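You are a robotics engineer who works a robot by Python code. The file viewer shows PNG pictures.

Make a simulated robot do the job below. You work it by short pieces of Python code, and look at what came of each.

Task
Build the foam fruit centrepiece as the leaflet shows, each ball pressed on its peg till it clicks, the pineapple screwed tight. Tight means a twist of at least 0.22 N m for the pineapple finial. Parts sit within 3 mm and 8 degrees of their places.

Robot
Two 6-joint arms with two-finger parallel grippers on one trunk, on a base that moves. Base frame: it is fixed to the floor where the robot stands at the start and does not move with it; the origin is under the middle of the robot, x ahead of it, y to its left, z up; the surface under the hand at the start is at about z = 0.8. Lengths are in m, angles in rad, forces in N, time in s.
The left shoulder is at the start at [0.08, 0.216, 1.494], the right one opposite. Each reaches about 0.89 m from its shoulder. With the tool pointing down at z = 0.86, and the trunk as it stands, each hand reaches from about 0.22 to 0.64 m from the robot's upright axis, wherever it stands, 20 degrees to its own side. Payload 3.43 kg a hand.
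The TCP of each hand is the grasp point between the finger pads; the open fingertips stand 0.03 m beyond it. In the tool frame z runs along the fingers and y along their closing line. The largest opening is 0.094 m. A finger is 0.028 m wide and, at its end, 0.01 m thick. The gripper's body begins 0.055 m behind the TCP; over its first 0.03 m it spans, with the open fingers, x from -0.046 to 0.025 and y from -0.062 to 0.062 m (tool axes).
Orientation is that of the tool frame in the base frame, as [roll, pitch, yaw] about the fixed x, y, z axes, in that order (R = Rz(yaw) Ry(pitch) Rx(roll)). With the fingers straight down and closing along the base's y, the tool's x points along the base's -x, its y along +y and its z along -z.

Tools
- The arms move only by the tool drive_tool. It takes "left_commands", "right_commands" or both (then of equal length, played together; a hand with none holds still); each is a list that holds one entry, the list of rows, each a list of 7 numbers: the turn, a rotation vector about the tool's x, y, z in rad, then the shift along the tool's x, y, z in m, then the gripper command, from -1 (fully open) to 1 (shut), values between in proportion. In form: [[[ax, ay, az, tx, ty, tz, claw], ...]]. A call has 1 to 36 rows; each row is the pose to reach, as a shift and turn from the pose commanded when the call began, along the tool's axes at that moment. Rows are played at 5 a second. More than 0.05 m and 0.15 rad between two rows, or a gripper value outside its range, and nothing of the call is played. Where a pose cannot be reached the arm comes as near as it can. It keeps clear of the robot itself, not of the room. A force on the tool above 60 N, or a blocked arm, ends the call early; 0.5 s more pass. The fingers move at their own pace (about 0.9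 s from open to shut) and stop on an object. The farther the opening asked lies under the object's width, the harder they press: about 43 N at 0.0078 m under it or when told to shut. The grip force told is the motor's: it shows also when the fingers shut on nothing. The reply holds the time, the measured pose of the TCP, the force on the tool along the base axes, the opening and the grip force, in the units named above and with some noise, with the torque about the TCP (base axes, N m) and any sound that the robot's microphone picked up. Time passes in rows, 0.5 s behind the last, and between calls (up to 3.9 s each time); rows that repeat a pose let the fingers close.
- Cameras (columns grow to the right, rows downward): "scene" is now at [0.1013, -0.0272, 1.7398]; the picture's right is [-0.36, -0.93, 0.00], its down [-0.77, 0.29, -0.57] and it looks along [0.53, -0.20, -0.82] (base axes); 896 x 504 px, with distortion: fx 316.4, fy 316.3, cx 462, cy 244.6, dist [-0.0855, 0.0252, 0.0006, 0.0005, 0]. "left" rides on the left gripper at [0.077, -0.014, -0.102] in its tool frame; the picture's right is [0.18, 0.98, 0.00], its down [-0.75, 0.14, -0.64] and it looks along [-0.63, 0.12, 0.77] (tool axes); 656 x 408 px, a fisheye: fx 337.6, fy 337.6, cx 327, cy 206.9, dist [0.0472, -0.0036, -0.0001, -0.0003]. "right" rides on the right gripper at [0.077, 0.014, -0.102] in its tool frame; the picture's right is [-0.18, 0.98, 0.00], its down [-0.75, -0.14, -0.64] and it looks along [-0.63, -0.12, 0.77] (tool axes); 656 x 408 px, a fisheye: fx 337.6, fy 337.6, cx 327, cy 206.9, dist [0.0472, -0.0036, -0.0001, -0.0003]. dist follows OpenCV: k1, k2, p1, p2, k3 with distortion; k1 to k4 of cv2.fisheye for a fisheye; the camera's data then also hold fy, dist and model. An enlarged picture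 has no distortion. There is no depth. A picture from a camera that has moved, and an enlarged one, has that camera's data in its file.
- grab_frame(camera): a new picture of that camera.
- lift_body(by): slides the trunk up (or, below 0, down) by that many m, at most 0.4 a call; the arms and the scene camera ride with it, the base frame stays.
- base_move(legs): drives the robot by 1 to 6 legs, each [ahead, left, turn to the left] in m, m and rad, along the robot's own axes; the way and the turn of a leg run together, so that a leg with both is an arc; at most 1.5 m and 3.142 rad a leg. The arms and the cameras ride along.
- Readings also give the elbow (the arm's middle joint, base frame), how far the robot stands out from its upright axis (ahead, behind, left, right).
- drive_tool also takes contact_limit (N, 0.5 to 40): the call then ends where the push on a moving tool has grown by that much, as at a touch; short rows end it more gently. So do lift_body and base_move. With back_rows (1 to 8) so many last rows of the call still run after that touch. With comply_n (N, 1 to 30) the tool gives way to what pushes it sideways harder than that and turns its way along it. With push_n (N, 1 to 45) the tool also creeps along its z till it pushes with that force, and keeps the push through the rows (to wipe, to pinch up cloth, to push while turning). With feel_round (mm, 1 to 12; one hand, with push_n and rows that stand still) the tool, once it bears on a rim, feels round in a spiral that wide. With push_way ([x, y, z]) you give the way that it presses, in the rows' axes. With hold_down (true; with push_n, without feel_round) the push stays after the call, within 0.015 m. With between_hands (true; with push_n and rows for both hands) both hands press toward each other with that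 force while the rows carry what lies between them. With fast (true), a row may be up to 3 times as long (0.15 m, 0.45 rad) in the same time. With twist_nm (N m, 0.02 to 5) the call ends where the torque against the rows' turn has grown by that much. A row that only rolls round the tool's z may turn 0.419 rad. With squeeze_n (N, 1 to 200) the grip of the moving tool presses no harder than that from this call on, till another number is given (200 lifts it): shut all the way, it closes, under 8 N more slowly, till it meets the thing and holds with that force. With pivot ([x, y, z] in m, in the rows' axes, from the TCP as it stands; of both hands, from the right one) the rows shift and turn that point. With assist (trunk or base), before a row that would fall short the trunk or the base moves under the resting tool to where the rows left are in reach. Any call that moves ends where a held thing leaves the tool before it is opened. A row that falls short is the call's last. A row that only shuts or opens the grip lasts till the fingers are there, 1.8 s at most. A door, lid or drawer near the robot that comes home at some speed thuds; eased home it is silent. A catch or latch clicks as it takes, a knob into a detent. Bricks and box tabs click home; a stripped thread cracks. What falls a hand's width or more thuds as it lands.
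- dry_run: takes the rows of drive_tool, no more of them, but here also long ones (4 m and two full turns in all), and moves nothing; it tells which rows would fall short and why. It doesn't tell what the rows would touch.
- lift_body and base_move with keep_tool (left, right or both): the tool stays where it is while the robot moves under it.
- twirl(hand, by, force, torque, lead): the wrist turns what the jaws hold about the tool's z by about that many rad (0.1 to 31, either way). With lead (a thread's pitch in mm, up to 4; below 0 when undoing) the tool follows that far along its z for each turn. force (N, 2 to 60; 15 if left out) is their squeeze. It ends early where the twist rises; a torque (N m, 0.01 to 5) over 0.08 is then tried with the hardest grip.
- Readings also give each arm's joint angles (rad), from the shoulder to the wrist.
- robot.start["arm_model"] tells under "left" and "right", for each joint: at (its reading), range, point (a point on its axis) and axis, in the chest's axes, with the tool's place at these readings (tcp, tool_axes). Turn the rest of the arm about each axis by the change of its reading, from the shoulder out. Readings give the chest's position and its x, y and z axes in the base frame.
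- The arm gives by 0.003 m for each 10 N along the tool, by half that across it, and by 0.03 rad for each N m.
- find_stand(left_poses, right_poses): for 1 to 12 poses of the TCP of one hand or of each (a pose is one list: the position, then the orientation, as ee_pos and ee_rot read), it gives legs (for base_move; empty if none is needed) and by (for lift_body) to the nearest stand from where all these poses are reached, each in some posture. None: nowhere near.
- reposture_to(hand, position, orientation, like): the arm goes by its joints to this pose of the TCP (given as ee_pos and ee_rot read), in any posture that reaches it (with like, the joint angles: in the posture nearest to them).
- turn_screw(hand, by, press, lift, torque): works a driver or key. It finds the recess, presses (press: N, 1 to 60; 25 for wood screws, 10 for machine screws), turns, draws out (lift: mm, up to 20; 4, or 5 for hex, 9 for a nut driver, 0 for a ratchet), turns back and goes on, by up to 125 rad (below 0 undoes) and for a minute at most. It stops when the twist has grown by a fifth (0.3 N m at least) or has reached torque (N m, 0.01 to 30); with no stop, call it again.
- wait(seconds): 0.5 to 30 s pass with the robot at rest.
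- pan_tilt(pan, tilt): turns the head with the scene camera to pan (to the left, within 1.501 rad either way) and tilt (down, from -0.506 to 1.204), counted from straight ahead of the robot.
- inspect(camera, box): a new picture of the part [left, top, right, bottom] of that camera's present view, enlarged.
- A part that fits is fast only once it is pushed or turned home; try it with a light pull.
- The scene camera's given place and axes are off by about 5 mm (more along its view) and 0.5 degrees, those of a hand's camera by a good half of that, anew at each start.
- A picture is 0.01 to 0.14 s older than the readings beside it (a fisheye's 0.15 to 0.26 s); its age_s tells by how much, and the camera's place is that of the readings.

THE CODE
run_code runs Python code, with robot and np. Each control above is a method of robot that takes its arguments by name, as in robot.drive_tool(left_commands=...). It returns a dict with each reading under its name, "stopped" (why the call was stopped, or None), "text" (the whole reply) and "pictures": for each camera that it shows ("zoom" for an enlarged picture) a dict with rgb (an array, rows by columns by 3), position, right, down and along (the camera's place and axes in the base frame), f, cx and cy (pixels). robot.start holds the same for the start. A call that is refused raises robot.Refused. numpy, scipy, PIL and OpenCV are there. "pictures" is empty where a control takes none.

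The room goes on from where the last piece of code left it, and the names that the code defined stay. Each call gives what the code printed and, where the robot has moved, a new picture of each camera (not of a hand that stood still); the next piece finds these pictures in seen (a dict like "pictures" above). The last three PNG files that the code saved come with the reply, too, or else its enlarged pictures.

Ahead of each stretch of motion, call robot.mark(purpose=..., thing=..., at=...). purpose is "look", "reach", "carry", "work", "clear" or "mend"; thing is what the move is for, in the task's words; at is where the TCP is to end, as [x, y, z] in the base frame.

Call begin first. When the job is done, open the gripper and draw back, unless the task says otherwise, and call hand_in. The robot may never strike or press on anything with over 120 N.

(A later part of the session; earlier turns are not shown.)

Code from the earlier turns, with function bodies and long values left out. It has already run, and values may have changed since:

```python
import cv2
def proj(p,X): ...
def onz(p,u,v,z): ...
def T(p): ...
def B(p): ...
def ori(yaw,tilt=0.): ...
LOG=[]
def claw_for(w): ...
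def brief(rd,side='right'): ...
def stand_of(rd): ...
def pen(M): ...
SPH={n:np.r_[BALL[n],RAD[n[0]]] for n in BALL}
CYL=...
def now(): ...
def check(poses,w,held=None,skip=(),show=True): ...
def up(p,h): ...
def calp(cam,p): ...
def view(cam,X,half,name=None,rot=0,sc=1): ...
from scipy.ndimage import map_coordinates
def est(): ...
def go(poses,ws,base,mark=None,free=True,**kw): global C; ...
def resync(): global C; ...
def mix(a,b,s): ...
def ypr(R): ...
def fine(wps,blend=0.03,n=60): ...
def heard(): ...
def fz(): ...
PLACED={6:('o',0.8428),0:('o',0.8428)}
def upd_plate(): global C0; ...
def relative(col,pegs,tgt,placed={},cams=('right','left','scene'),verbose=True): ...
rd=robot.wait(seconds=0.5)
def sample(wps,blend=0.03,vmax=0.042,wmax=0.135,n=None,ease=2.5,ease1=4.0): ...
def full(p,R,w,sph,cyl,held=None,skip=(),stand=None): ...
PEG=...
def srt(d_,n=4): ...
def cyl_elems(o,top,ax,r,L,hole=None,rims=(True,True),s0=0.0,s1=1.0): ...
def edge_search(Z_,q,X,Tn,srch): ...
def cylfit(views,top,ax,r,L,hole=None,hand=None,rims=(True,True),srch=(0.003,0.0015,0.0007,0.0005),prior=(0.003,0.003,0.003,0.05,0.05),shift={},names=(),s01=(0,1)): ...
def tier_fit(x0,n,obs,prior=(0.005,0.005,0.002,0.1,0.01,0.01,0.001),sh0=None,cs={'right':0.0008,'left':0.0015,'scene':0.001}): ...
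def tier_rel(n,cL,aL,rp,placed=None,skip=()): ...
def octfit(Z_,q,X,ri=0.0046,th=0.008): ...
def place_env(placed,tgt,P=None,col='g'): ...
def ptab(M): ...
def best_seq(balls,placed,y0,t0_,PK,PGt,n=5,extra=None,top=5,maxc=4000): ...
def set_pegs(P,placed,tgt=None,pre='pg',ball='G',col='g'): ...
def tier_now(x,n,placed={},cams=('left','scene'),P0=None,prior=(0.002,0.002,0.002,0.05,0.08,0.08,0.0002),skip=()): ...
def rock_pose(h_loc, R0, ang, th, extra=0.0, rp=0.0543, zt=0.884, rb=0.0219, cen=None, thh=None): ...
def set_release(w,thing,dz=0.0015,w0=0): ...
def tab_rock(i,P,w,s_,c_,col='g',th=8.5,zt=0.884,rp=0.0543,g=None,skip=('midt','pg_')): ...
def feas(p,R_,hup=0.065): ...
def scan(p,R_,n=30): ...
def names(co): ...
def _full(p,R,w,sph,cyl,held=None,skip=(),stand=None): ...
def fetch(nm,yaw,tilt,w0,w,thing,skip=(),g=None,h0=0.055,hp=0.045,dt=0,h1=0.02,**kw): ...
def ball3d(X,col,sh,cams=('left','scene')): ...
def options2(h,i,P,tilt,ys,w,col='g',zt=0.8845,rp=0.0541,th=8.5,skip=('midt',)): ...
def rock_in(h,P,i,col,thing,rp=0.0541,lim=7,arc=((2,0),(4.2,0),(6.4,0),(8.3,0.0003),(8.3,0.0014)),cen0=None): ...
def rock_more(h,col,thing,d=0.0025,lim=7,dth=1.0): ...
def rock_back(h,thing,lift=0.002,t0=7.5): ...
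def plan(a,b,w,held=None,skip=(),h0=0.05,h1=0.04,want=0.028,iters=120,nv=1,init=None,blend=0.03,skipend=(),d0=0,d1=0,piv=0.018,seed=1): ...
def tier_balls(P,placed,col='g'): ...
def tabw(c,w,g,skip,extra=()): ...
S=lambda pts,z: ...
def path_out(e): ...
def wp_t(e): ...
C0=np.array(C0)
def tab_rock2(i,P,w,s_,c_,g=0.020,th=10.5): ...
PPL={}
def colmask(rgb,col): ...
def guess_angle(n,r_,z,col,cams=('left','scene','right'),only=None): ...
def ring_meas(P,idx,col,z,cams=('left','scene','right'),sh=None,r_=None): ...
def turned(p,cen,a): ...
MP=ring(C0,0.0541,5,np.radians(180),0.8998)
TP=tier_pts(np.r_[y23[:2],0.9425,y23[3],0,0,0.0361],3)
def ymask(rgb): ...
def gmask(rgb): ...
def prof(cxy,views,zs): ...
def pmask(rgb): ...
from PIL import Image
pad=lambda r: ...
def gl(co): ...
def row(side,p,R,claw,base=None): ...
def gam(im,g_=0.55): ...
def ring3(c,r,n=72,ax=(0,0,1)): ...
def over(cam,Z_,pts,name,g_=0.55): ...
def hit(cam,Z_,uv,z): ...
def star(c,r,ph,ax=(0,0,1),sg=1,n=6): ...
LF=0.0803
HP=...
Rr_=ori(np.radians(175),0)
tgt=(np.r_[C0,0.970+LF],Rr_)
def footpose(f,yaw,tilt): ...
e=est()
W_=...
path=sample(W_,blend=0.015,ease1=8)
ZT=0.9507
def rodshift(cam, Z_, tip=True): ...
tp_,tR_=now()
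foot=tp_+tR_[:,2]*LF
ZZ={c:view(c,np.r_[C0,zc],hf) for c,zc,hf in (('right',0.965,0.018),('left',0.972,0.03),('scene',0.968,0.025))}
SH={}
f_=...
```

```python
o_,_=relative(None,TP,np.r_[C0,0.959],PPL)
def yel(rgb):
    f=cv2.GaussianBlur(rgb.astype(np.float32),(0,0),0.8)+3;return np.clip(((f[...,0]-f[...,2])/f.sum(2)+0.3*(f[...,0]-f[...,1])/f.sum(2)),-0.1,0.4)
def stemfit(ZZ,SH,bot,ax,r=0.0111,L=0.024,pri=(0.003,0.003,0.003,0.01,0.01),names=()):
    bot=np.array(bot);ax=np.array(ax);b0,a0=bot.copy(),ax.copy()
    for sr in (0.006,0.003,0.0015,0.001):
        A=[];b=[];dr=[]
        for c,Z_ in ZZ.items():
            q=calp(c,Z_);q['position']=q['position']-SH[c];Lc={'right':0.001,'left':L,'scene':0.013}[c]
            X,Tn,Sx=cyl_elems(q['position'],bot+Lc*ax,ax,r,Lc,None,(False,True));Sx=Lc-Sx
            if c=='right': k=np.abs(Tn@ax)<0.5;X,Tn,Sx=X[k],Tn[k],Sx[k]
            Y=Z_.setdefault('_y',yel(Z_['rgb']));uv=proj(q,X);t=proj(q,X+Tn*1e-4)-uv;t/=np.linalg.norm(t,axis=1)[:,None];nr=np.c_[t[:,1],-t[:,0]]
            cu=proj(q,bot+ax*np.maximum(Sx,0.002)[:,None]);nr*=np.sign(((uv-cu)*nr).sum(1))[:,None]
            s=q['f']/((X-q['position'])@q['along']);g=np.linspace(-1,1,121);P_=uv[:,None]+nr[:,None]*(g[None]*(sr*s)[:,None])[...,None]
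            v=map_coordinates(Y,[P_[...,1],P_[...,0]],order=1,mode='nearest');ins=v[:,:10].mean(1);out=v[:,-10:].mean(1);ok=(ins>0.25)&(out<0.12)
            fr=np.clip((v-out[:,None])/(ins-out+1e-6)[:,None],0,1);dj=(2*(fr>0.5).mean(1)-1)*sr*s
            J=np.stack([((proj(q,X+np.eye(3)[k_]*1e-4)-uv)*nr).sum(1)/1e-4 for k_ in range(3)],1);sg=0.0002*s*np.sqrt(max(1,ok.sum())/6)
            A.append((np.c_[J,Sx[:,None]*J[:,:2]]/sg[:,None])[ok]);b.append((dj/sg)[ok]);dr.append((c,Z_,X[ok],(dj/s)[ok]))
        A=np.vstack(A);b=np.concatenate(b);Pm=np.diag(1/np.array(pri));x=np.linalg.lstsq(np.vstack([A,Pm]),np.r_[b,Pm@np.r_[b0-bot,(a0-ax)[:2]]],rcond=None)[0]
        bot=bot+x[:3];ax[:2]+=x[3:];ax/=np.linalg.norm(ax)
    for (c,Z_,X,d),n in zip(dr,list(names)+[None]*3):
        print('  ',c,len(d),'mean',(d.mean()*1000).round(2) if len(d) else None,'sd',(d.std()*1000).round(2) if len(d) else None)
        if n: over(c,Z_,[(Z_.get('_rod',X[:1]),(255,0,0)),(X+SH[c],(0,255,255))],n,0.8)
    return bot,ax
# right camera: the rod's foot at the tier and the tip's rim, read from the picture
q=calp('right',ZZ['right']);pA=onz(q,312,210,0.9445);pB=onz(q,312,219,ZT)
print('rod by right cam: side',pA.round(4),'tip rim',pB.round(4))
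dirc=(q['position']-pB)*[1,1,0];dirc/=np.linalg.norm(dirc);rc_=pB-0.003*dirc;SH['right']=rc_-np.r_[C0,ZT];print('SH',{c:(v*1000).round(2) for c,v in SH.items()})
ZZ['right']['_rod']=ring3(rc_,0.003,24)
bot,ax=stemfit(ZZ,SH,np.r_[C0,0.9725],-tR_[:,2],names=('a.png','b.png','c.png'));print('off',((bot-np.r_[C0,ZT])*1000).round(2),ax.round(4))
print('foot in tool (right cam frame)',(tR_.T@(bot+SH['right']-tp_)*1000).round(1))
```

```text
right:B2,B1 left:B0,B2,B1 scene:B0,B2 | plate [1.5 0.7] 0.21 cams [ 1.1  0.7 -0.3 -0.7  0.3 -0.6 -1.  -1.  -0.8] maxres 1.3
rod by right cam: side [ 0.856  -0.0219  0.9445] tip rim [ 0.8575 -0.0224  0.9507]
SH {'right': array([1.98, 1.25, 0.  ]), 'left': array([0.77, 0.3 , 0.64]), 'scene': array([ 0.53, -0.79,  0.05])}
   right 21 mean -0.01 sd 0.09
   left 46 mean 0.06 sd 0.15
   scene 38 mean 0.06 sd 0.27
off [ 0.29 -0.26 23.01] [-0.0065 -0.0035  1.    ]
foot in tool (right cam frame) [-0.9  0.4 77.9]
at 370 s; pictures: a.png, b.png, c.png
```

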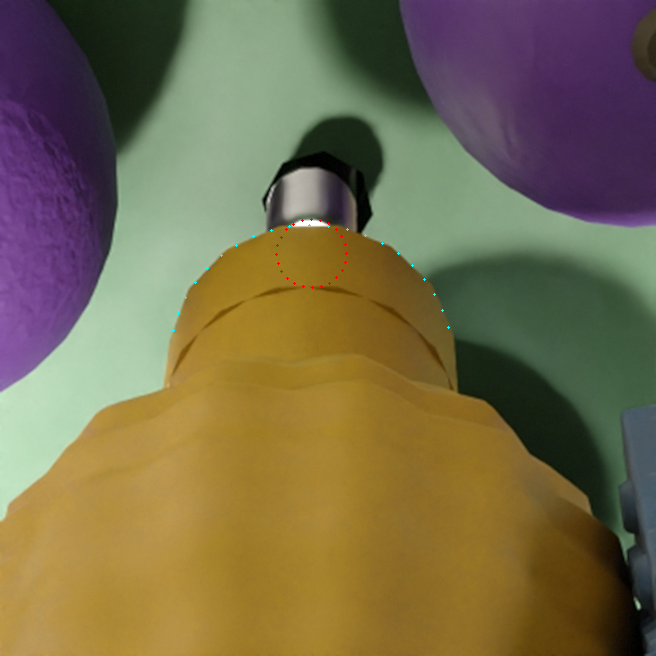

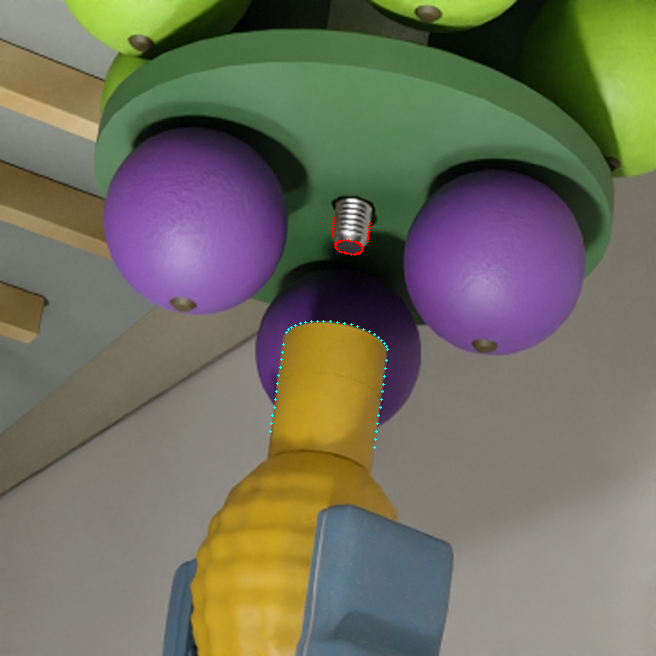

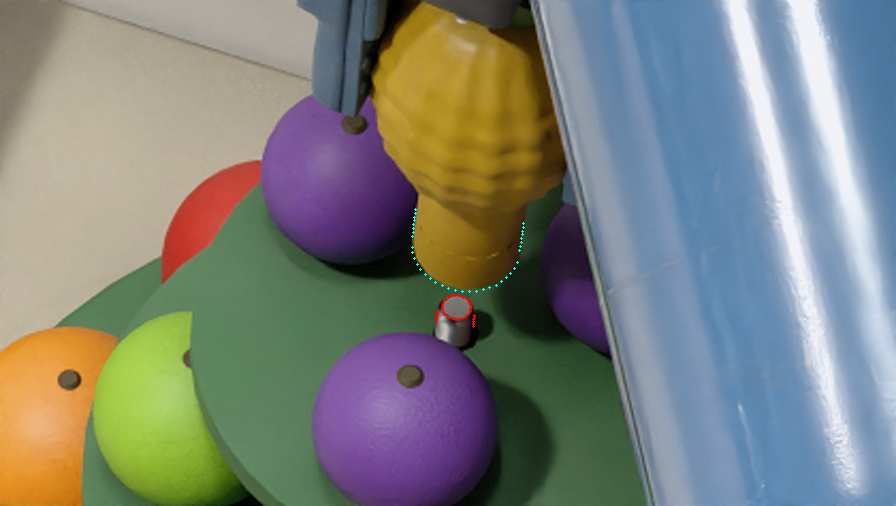

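```python
def stem_now(gap,names=(),tip=True):
    tp_,tR_=now()
    ZZ={c:view(c,np.r_[C0,ZT+zc+gap*0.6],hf) for c,zc,hf in (('right',0.002,0.018),('left',0.008,0.03),('scene',0.004,0.025))}
    S_=dict(SH)
    if tip:
        for c in ('left','scene'): 
            s_,X=rodshift(c,ZZ[c],tip=gap>0.015);ZZ[c]['_rod']=X;print('   rod',c,(s_*1000).round(2))
    b_,a_=stemfit(ZZ,S_,np.r_[C0,ZT+gap],-tR_[:,2],names=names)
    print('off',((b_-np.r_[C0,ZT])*1000).round(2),'axis',a_.round(4),'foot in tool',(tR_.T@(b_+SH['right']-tp_)*1000).round(1),'tcp',tp_.round(4));return b_,a_
cur=now();off=bot-np.r_[C0,ZT];f0=cur[0]+cur[1][:,2]*LF
f1=f0-off+[0,0,0.0032];pg=(f1-Rr_[:,2]*LF,Rr_)
path=[mix(cur,pg,s) for s in (0.3,0.7,0.95,1,1)]
go(path,0,cur,('carry','pineapple'),free=False)
bot,ax=stem_now(0.003,('a.png','b.png','c.png'))
```

```text
t 371.4 stop None | tcp(T) [ 0.8541 -0.0229  1.0323] F(T) [-0.8  0.4 -1.2] Tq [-0.01, 0.02, -0.01] open 0.0421 grip 28.0 H 1.4942
   > right joints allow a turn about the tool's z of: [5.411, -0.524]
   > stops so far: 1, the hardest at 70 N
   meas-cmd [2.1 1.8 6.5] [  1.  -10.7   6.2]  meas-aim (array([-1.8,  0.5,  1.3]), array([ 3.1, -4.6,  0.9]))
   rod left [ 0.64  0.8  -0.  ]
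   rod scene [-0.19 -0.35 -0.  ]
   right 19 mean -0.28 sd 0.12
   left 43 mean 0.24 sd 0.28
   scene 38 mean 0.06 sd 0.32
off [-1.18  0.68  4.18] axis [0.0133 0.0015 0.9999] foot in tool [-0.7  0.4 78.3] tcp [ 0.8538 -0.0207  1.0332]
at 371 s; pictures: scene, right, a.png, b.png, c.png
```

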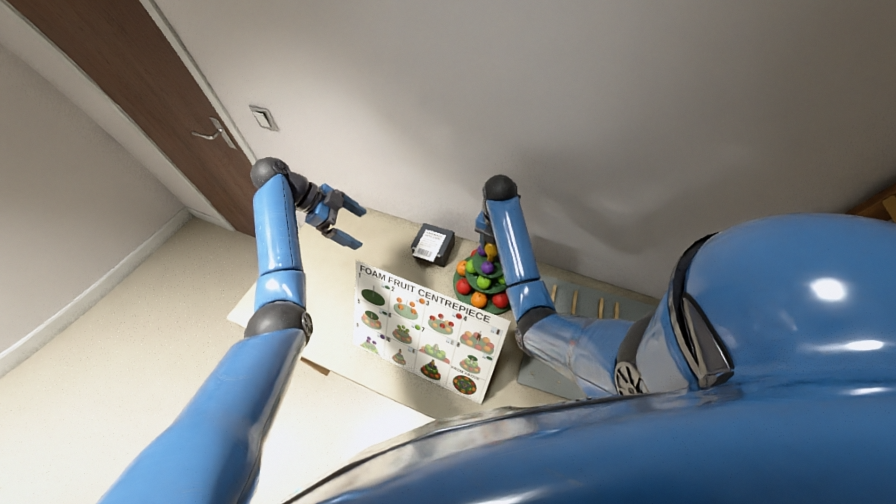

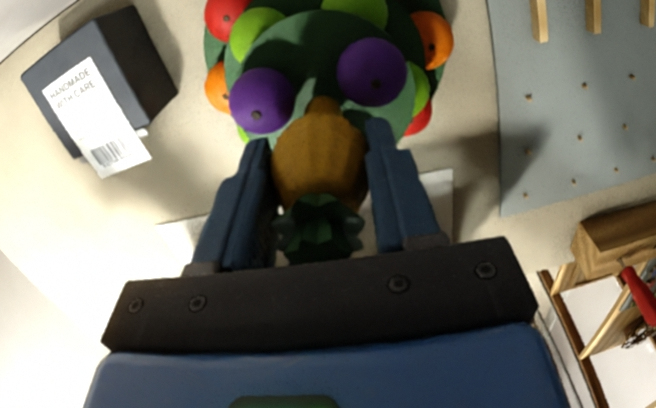

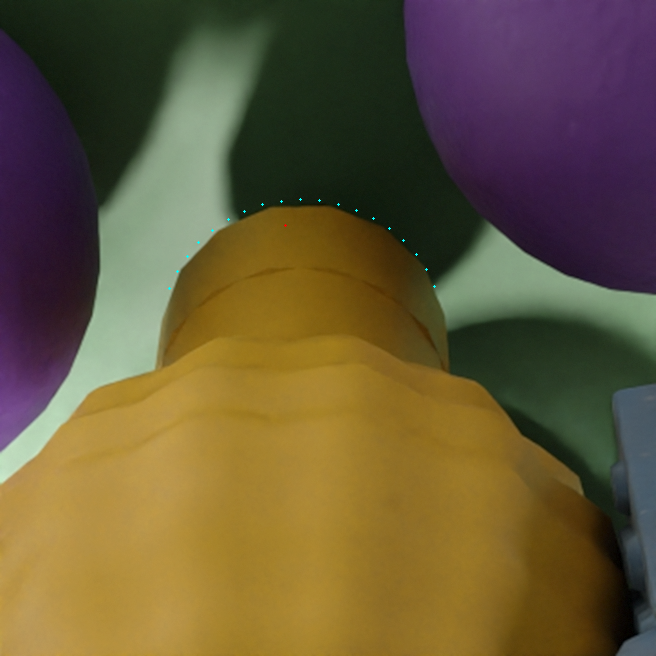

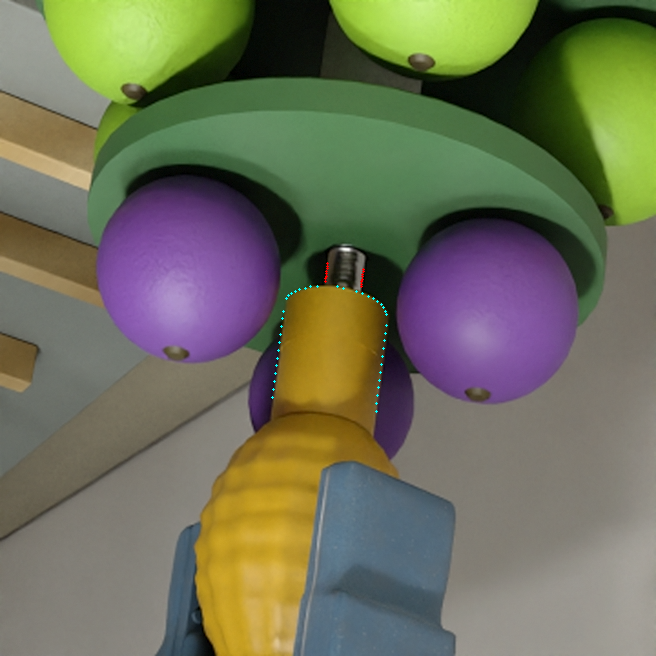

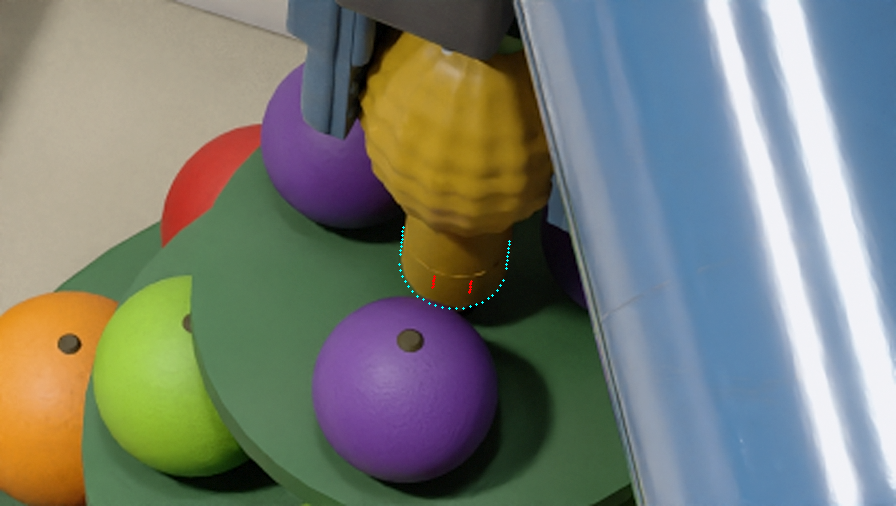

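```python
cur=now();f0=cur[0]+cur[1][:,2]*LF;print(cur[1][:,2].round(4))
fx=f0+[0.0014,-0.0006,0]
path=[(up(fx,-z)-Rr_[:,2]*LF,Rr_) for z in (0.001,0.0025,0.004,0.0053,0.0066,0.0079,0.0092)]
go(path,0,cur,('work','set the pineapple on the rod'),free=False,contact_limit=3)
print(rd['text'][:400]);print('F',fz().round(1))
bot,ax=stem_now(-0.001,('a.png','b.png','c.png'),tip=False)
```

```text
[ 0.0046  0.0031 -1.    ]
t 373.5 stop stopped in row 7 (right hand): the force on the tool changed by as much as was asked; the commanded pose now lies on the row's line, as far along as the tool got | tcp(T) [ 0.8537 -0.023   1.0247] F(T) [-1.  -1.  -2.4] Tq [0.1, -0.03, 0.03] open 0.0421 grip 27.9 H 1.4941
   > right joints allow a turn about the tool's z of: [5.411, -0.524]
   > stops so far: 1, the hardest at 70 N
   > stopped in row 7 (right hand): the force on the tool changed by as much as was asked; the commanded pose now lies on the row's line, as far along as the tool got
clock: 373.5
left_ee_pos: [0.7338, 0.179, 1.159]
left_ee_rot: [3.141, 0.608, 1.855]
left_force: [-0.9, -0.6, -0.4]
left_torque: [0.01, -0.03, 0.01]
left_opening: 0.094
left_grip_force: 0.1
left_joint angles: [-0.07, 0.789, 0.0, 1.096, 0.646, -1.951, -1.56]
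left_elbow: [0.4235, 0.1393, 1.265]
right_ee_pos: [0.8385, -0.1621, 1.0247]
right_ee_rot: [-3.139, 0.006, -0.248]
right_force: [-1.1, -0.8, -2.
F [-1.  -1.  -2.4]
   right 20 mean -0.36 sd 0.33
   left 41 mean 0.21 sd 0.41
   scene 25 mean 0.05 sd 0.22
off [-0.65 -0.16 -4.72] axis [0.0354 0.0027 0.9994] foot in tool [ 0.1  0.  77.9] tcp [ 0.8543 -0.0218  1.0239]
at 373 s; pictures: scene, right, a.png, b.png, c.png
```

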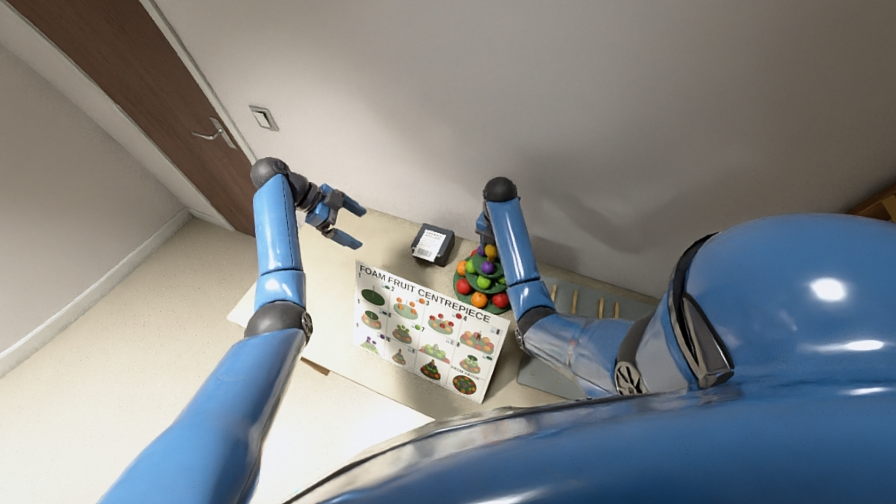

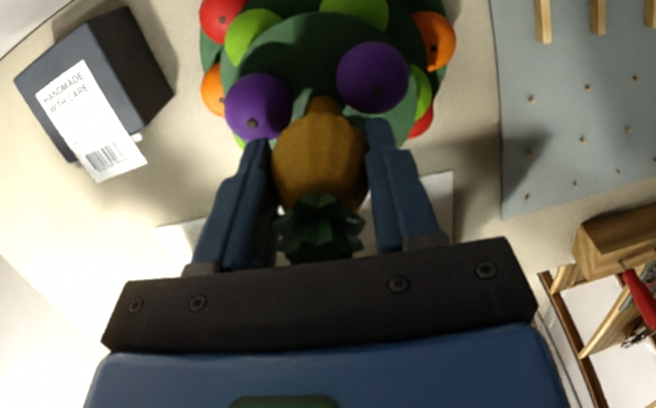

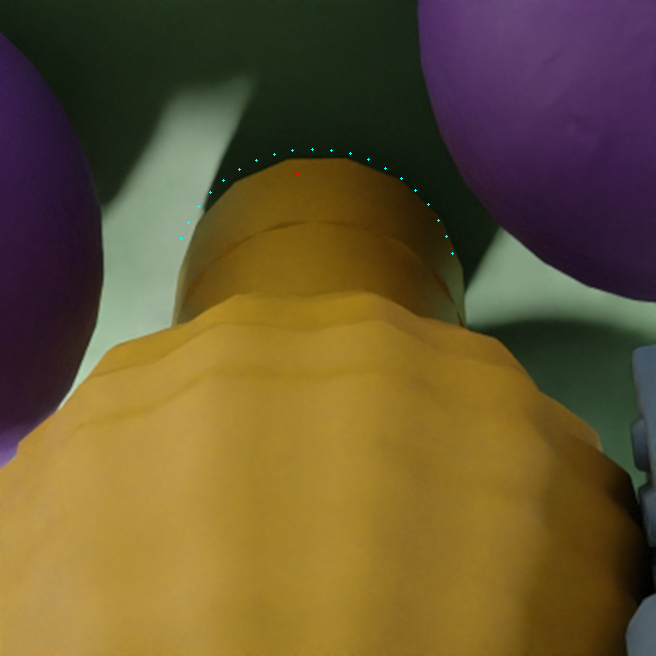

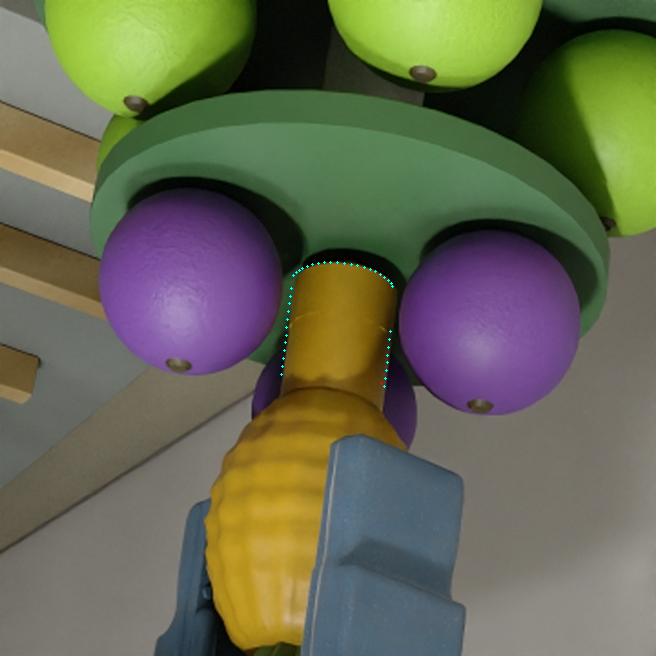

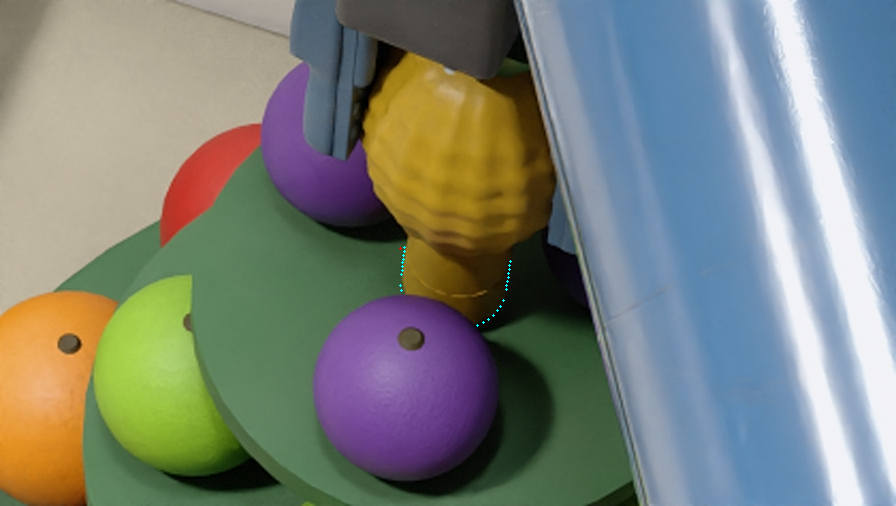

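```python
z0=now()[0][2]
ths=np.cumsum([0.08,0.18,0.28]+[0.36]*12+[0.24,0.1]);print(ths[-1],len(ths))
rc=[[[0,0,float(t),0,0,0,1.0] for t in ths]]
d=robot.dry_run(right_commands=rc);print(d['text'][:300])
assert 'every row is in reach' in d['text']
robot.mark(purpose='work',thing='screw the pineapple on',at=[float(x) for x in B(now()[0]-[0,0,0.001])])
rd=robot.drive_tool(right_commands=rc,push_n=2.5,twist_nm=0.18);LOG.append(rd);STAND=stand_of(rd);brief(rd)
print('sank',round((z0-now()[0][2])*1000,2),np.degrees(ypr(now()[1])).round(1))
bot,ax=stem_now(-0.0055,('a.png','b.png','c.png'),tip=False)
```

```text
5.2 17
every row is in reach
t 377.6 stop None | tcp(T) [ 0.8563 -0.0216  1.0237] F(T) [2.7 0.8 1.9] Tq [0.02, -0.14, 0.04] open 0.0421 grip 28.0 H 1.4942
   > right joints allow a turn about the tool's z of: [0.175, -5.585]
   > stops so far: 1, the hardest at 70 N
sank 0.61 [-123.1   -0. ]
   right 14 mean -0.5 sd 0.18
   left 18 mean -0.02 sd 0.44
   scene 23 mean 0.05 sd 0.26
off [ 1.75  0.13 -3.48] axis [0.0534 0.0289 0.9982] foot in tool [ 0.2  0.5 76. ] tcp [ 0.856  -0.0214  1.0233]
at 378 s; pictures: scene, right, a.png, b.png, c.png
```

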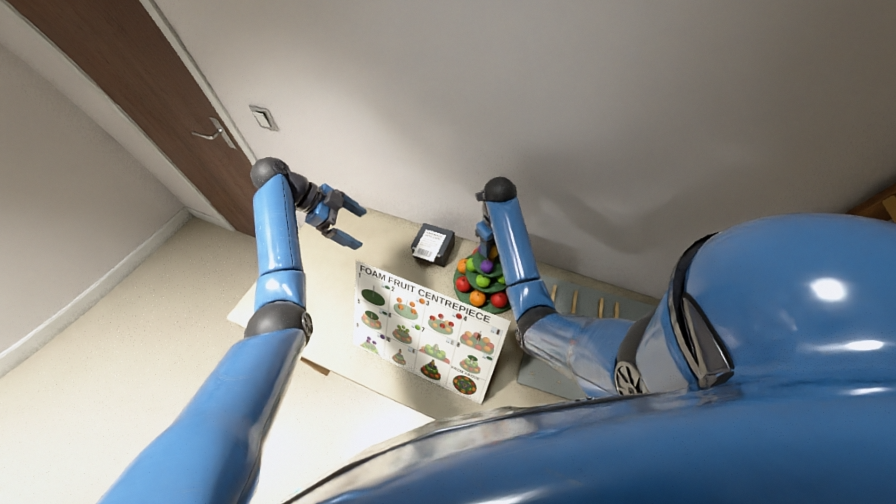

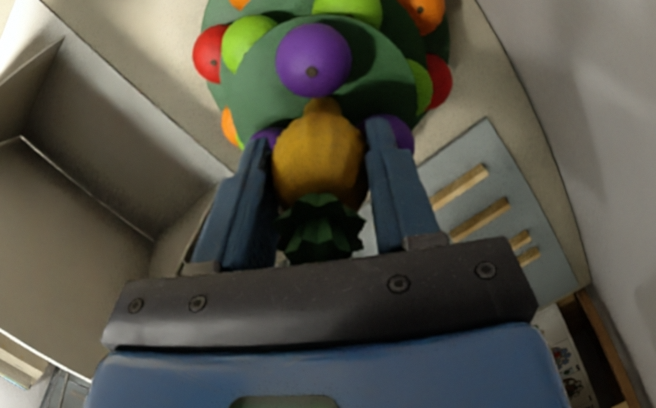

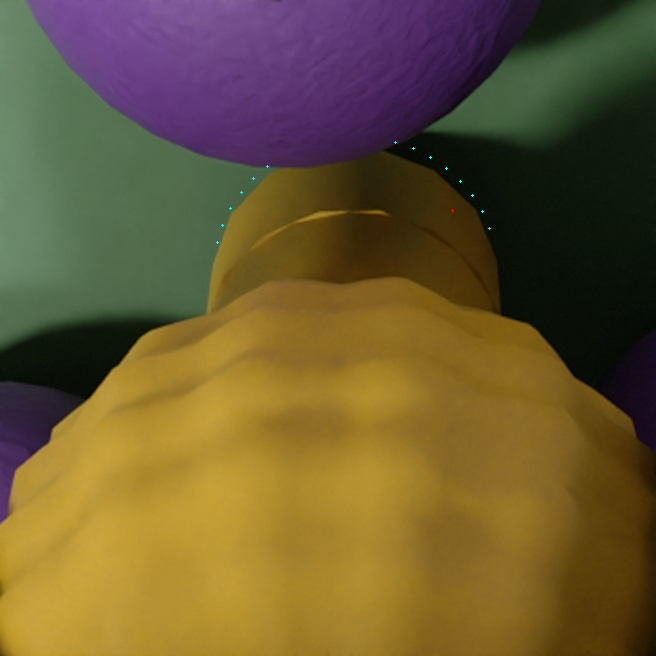

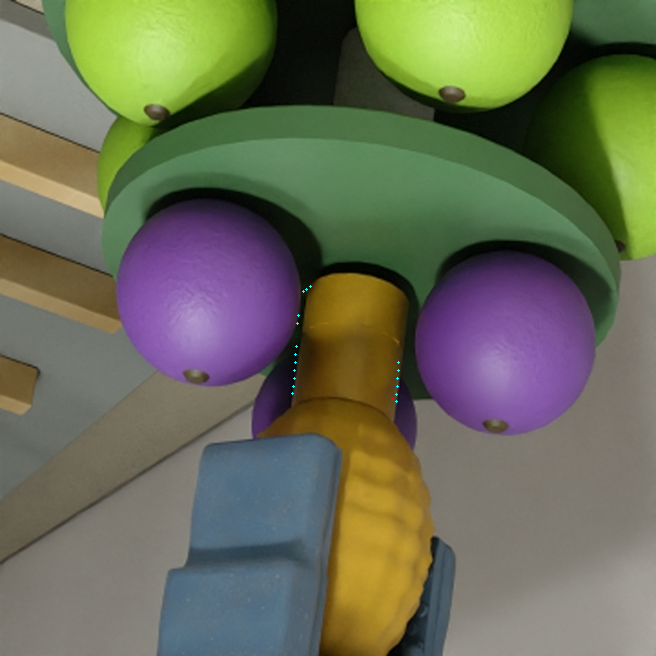

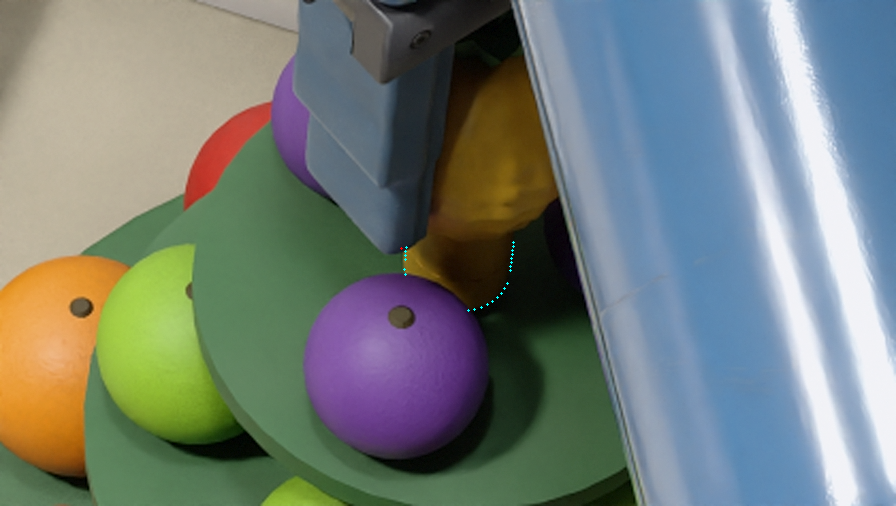

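```python
o_,_=relative(None,PEG,np.r_[C0,0.84],PLACED)
for it in range(2):
    for i in PEG: PEG[i]=o_['move'](PEG[i])
    upd_plate();print('C0',C0)
    o_,_=relative(None,PEG,np.r_[C0,0.84],PLACED)
for i in PEG: PEG[i]=o_['move'](PEG[i])
upd_plate();print('C0',C0,'plate angle',[round((np.degrees(np.arctan2(*(PEG[i][:2]-C0)[::-1])))%45,1) for i in PEG])
cT=np.mean([TP[i][:2] for i in TP],0);cM=np.mean([MP[i][:2] for i in MP],0)
for i in TP: TP[i][:2]+=C0-cT
for i in MP: MP[i][:2]+=C0-cM
m_=ring_meas(TP,[0,1,2],'p',0.9602,sh=o_['cam']);g_=ring_meas(MP,range(5),'g',0.905,sh=o_['cam'])
print(now())
```

```text
right: left:B5 scene:B5 | plate [-0.   2.4] -0.89 cams [ 0.   0.   0.   0.5  1.  -1.1 -0.2  0.2 -0.1] maxres 1.2
plate [ 0.8526 -0.0203] -2.106558266165792
C0 [ 0.8526 -0.0203]
right: left:B5 scene:B4,B5 | plate [ 1.6 -0.7] -1.55 cams [-0.   0.  -0.   0.4  0.7 -0.7  0.2 -0.5  0.1] maxres 1.4
plate [ 0.8542 -0.021 ] -3.655971375913952
C0 [ 0.8542 -0.021 ]
right: left:B2,B4,B5,B3,B1 scene:B2,B4,B5,B3 | plate [ 0.9 -0.7] -1.01 cams [-0.  -0.  -0.   0.5  1.7 -0.2 -0.  -0.9  0.1] maxres 1.1
plate [ 0.8551 -0.0217] -4.665771085372519
C0 [ 0.8551 -0.0217] plate angle [np.float64(40.3), np.float64(40.3), np.float64(40.3), np.float64(40.3), np.float64(40.3), np.float64(40.3), np.float64(40.3), np.float64(40.3)]
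p 0 [ 0.8194 -0.0203  0.9602] r 0.0358 ang0 177.8 [('left', 170), ('scene', 168)]
p 2 [0.8764 0.0068 0.9595] r 0.0356 ang0 173.2 [('left', 171), ('scene', 48), ('right', 179)]
g 0 [ 0.8008 -0.0182  0.9049] r 0.0545 ang0 176.3 [('left', 140), ('scene', 137)]
g 4 [0.843  0.0305 0.9037] r 0.0536 ang0 175.1 [('left', 174), ('scene', 72), ('right', 74)]
(array([ 0.856 , -0.0214,  1.0233]), array([[ 0.5464,  0.8375, -0.0014],
       [ 0.8375, -0.5464,  0.0015],
       [ 0.0005, -0.002 , -1.    ]]))
at 378 s; pictures: 7066_zoom.png, 7068_zoom.png, 7070_zoom.png
```

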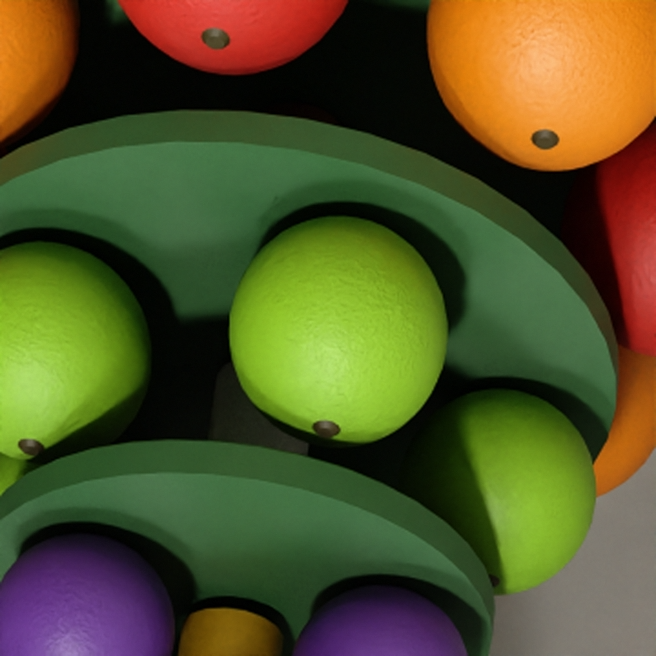

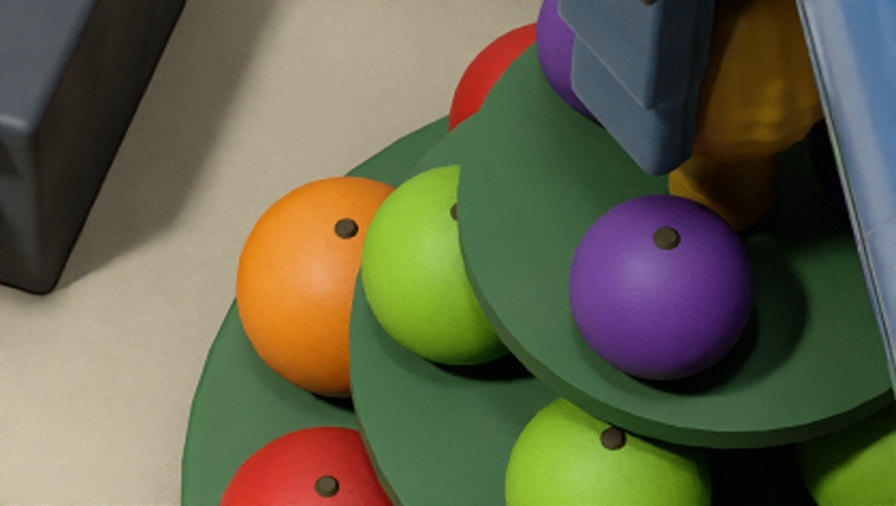

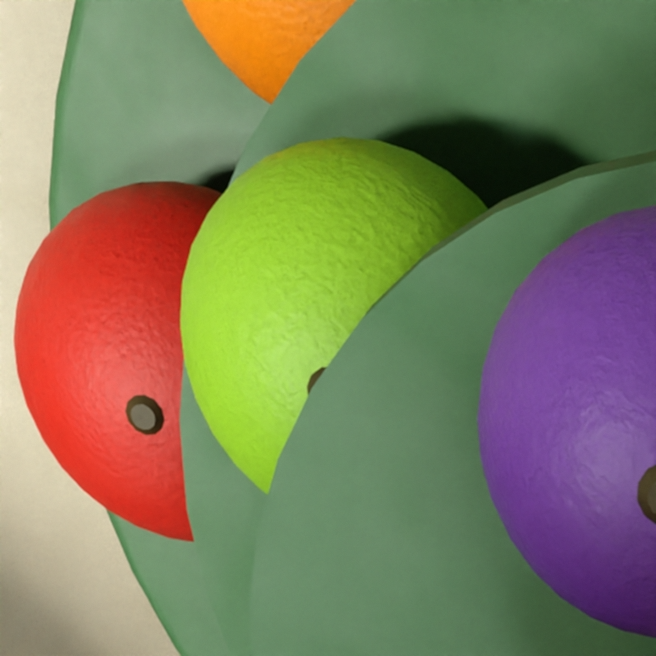

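```python
for r_ in LOG[-4:]: print(r_['clock'],r_['right_joint angles'],T(r_['right_ee_pos']).round(4),r_['right_ee_rot'],T(r_['right_force']).round(1),T(r_['right_torque']).round(2),r_['chest position'],r_['robot x, y, heading'])
print(rd['text'])
print(robot.start['arm_model']['right'])
o2,_=relative(None,PEG,np.r_[C0,0.84],PLACED);print(C0)
view('left',np.r_[C0,1.04],0.11,'a.png');view('scene',np.r_[C0,1.0],0.1,'b.png')
```

```text
370.4 [0.145, 0.361, 0.0, 1.609, 0.0, -1.965, -2.466] [ 0.8538 -0.0235  1.0518] [-3.138, -0.003, -0.248] [-0.4  0.4 -0.9] [ 0.   -0.02  0.01] [0.2265, -0.2193, 1.4942] [0.2299, -0.2186, 0.567]
371.4 [0.143, 0.346, 0.0, 1.567, 0.0, -1.909, -2.463] [ 0.8541 -0.0229  1.0323] [-3.138, -0.003, -0.248] [-0.8  0.4 -1.2] [-0.01  0.02 -0.01] [0.2267, -0.2192, 1.4942] [0.2299, -0.2186, 0.567]
373.5 [0.147, 0.347, 0.0, 1.539, 0.005, -1.89, -2.466] [ 0.8537 -0.023   1.0247] [-3.139, 0.006, -0.248] [-1.  -1.  -2.4] [ 0.1  -0.01  0.03] [0.2265, -0.2196, 1.4941] [0.2298, -0.2186, 0.567]
377.6 [0.145, 0.351, 0.0, 1.532, 0.002, -1.881, 2.738] [ 0.8563 -0.0216  1.0237] [-3.139, -0.002, 0.829] [2.7 0.8 1.9] [ 0.04 -0.13  0.04] [0.2268, -0.2191, 1.4942] [0.2299, -0.2186, 0.567]
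clock: 377.6
left_ee_pos: [0.7341, 0.1794, 1.1587]
left_ee_rot: [3.141, 0.608, 1.855]
left_force: [-0.1, 0.6, 0.1]
left_torque: [-0.01, -0.01, 0.02]
left_opening: 0.094
left_grip_force: 0.0
left_joint angles: [-0.07, 0.789, 0.0, 1.096, 0.646, -1.951, -1.56]
left_elbow: [0.4235, 0.1393, 1.265]
right_ee_pos: [0.8413, -0.1612, 1.0237]
right_ee_rot: [-3.139, -0.002, 0.829]
right_force: [2.8, 0.3, 1.9]
right_torque: [0.02, -0.14, 0.04]
right_opening: 0.0421
right_grip_force: 28.0
right_joint angles: [0.145, 0.351, 0.0, 1.532, 0.002, -1.881, 2.738]
right_elbow: [0.5571, -0.2939, 1.1703]
right joints allow a turn about the tool's z of: [0.175, -5.585]
trunk travel left (down, up): [-0.826, 0.014]
robot x, y, heading: [0.2299, -0.2186, 0.567]
stands out: [0.728, 0.408, 0.342, 0.346]
chest position: [0.2268, -0.2191, 1.4942]
chest axes: [[0.8411, 0.5408, -0.0005], [-0.5408, 0.8411, 0.0], [0.0004, 0.0003, 1.0]]
head pan, tilt: [-0.363, 0.963]
stops so far: 1, the hardest at 70 N
{'at': [0.65223, -0.16877, 0.0, 2.15723, -0.00017, -1.9881, -0.6531], 'range': [[-1.8675, 1.8675], [-1.15192, 2.16421], [0.0, 0.0], [0.03491, 2.56563], [-2.86234, 2.86234], [-2.00713, 2.00713], [-3.00197, 3.00197]], 'point': [[0.0797, -0.2155, 0.1021], [0.0797, -0.2155, 0.0002], [0.0652, -0.2044, -0.1069], [0.0604, -0.2007, -0.3633], [0.1461, -0.2662, -0.3559], [0.303, -0.386, -0.2683], [0.303, -0.386, -0.3383]], 'axis': [[0.0002, -0.0001, -1.0], [-0.6069, -0.7948, -0.0001], [0.0, 0.0, 0.0], [-0.6069, -0.7948, -0.0001], [0.7264, -0.5548, 0.4057], [-0.607, -0.7947, 0.0002], [0.0003, -0.0004, -1.0]], 'slides': [False, False, False, False, False, False, False], 'tcp': [0.303, -0.3861, -0.4733], 'tool_axes': [[-1.0, -0.0008, -0.0003], [-0.0008, 1.0, -0.0004], [0.0003, -0.0004, -1.0]]}
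right:B7 left:B2,B4,B5,B3,B1 scene:B2,B4,B5,B3 | plate [-0.6 -1.2] -0.15 cams [-0.6 -0.9  0.4  1.1  2.5 -0.4  0.3  0.   0.4] maxres 1.7
[ 0.8551 -0.0217]
at 378 s; pictures: a.png, b.png
```

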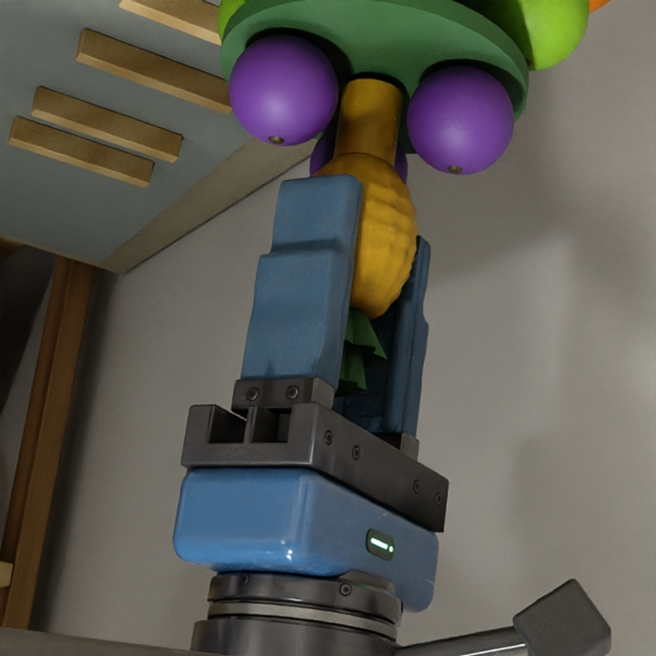

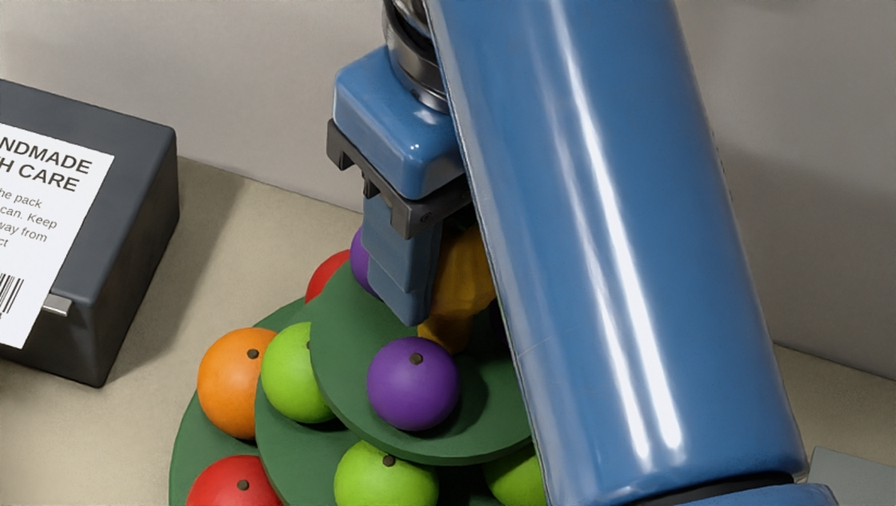

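```python
cur=now();f_=T(rd['right_force']);p_=cur[0]+[f_[0]*0.0004,f_[1]*0.0004,0.0008]
go([(p_,cur[1])]*3,[0,0.054,0.054],cur,('work','screw the pineapple on'),free=False);resync()
def inview(tag):
    tp_,tR_=now();Zs=view('right',tp_+tR_[:,2]*(-0.021),0.024);Zf=view('right',tp_+tR_[:,2]*0.07,0.018)
    Image.fromarray(gam(Zs['rgb'])).save('a.png');Image.fromarray(gam(Zf['rgb'],0.7)).save('b.png');IV[tag]=(tp_,tR_,Zs,Zf);print(tp_.round(4),np.degrees(ypr(tR_)).round(1),tR_[:,2].round(4))
IV={};inview('A');view('left',np.r_[C0,0.96],0.04,'c.png')
```

```text
t 378.7 stop None | tcp(T) [ 0.8556 -0.021   1.0224] F(T) [-0.4  1.3 -1. ] Tq [0.01, 0.01, -0.03] open 0.0541 grip 0.0 H 1.4942
   > right joints allow a turn about the tool's z of: [0.175, -5.585]
   > stops so far: 1, the hardest at 70 N
   meas-cmd [ 3.1  1.6 -5. ] [   4.9    1.8 1084.5]  meas-aim (array([-1.4, -0.7, -1.5]), array([-2.8,  7.3, -0.8]))
[ 0.8556 -0.0218  1.0225] [-123.2    0.3] [-0.0086 -0.0013 -1.    ]
at 379 s; pictures: scene, right, a.png, b.png, c.png
```

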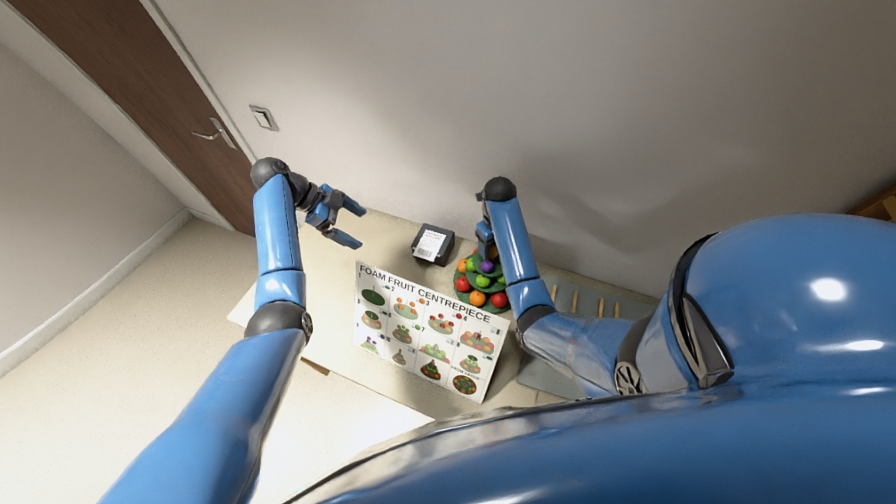

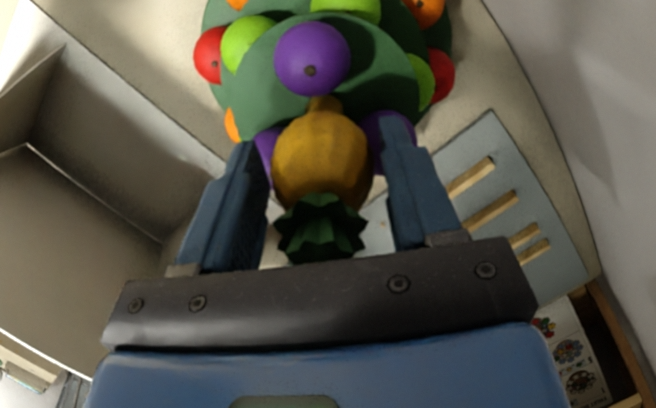

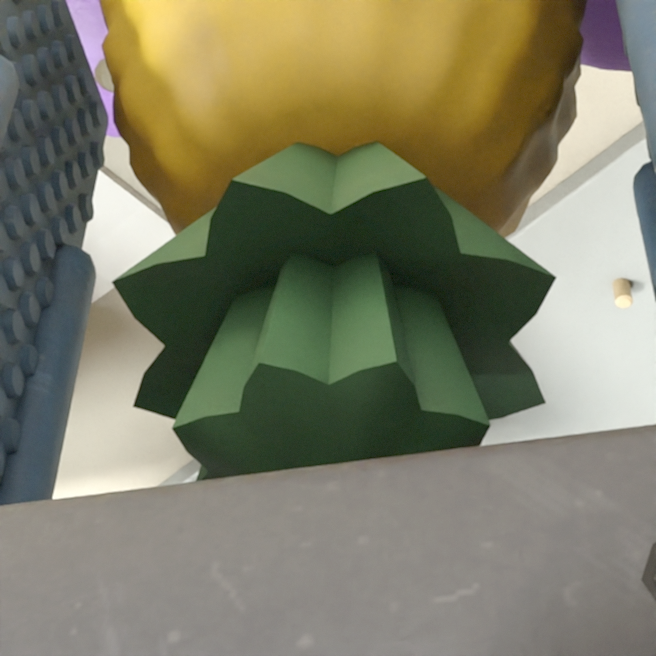

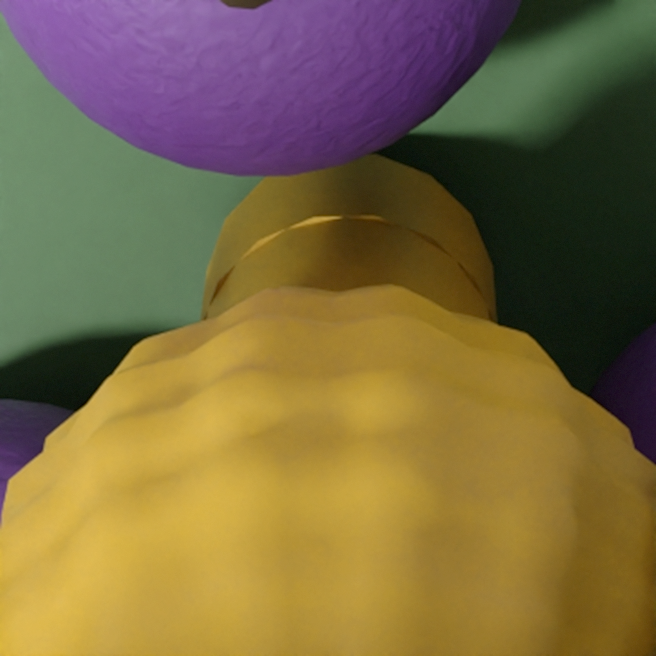

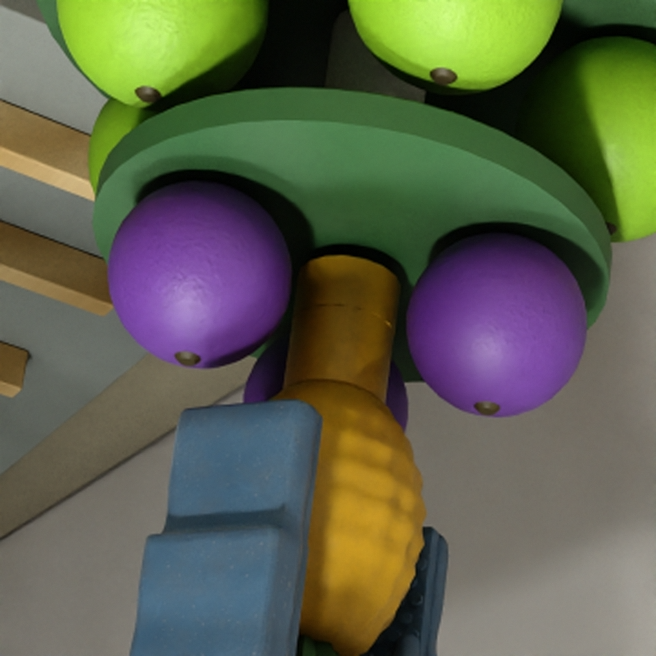

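```python
inc=np.array([0.1,0.25]+[0.4]*10+[0.26,0.1]);inc*=np.radians(270)/inc.sum();ths=-np.cumsum(inc)
rc=[[[0,0,float(t),0,0,0,float(claw_for(0.054))] for t in list(ths)+[ths[-1]]]]
d=robot.dry_run(right_commands=rc);assert 'every row is in reach' in d['text']
robot.mark(purpose='work',thing='screw the pineapple on',at=[float(x) for x in B(now()[0])])
rd=robot.drive_tool(right_commands=rc);LOG.append(rd);STAND=stand_of(rd);brief(rd);print(rd['right_joint angles'])
inview('B');view('left',np.r_[C0,0.96],0.04,'c.png')
```

```text
t 382.2 stop None | tcp(T) [ 0.8557 -0.0212  1.0225] F(T) [0.4 0.2 0.4] Tq [-0.02, 0.01, 0.02] open 0.0541 grip 0.1 H 1.4942
   > right joints allow a turn about the tool's z of: [4.887, -0.873]
   > stops so far: 1, the hardest at 70 N
[0.143, 0.353, 0.0, 1.525, -0.002, -1.885, -1.977]
[ 0.8564 -0.0199  1.0231] [147.1   0.1] [-0.0063 -0.0054 -1.    ]
at 382 s; pictures: scene, right, a.png, b.png, c.png
```

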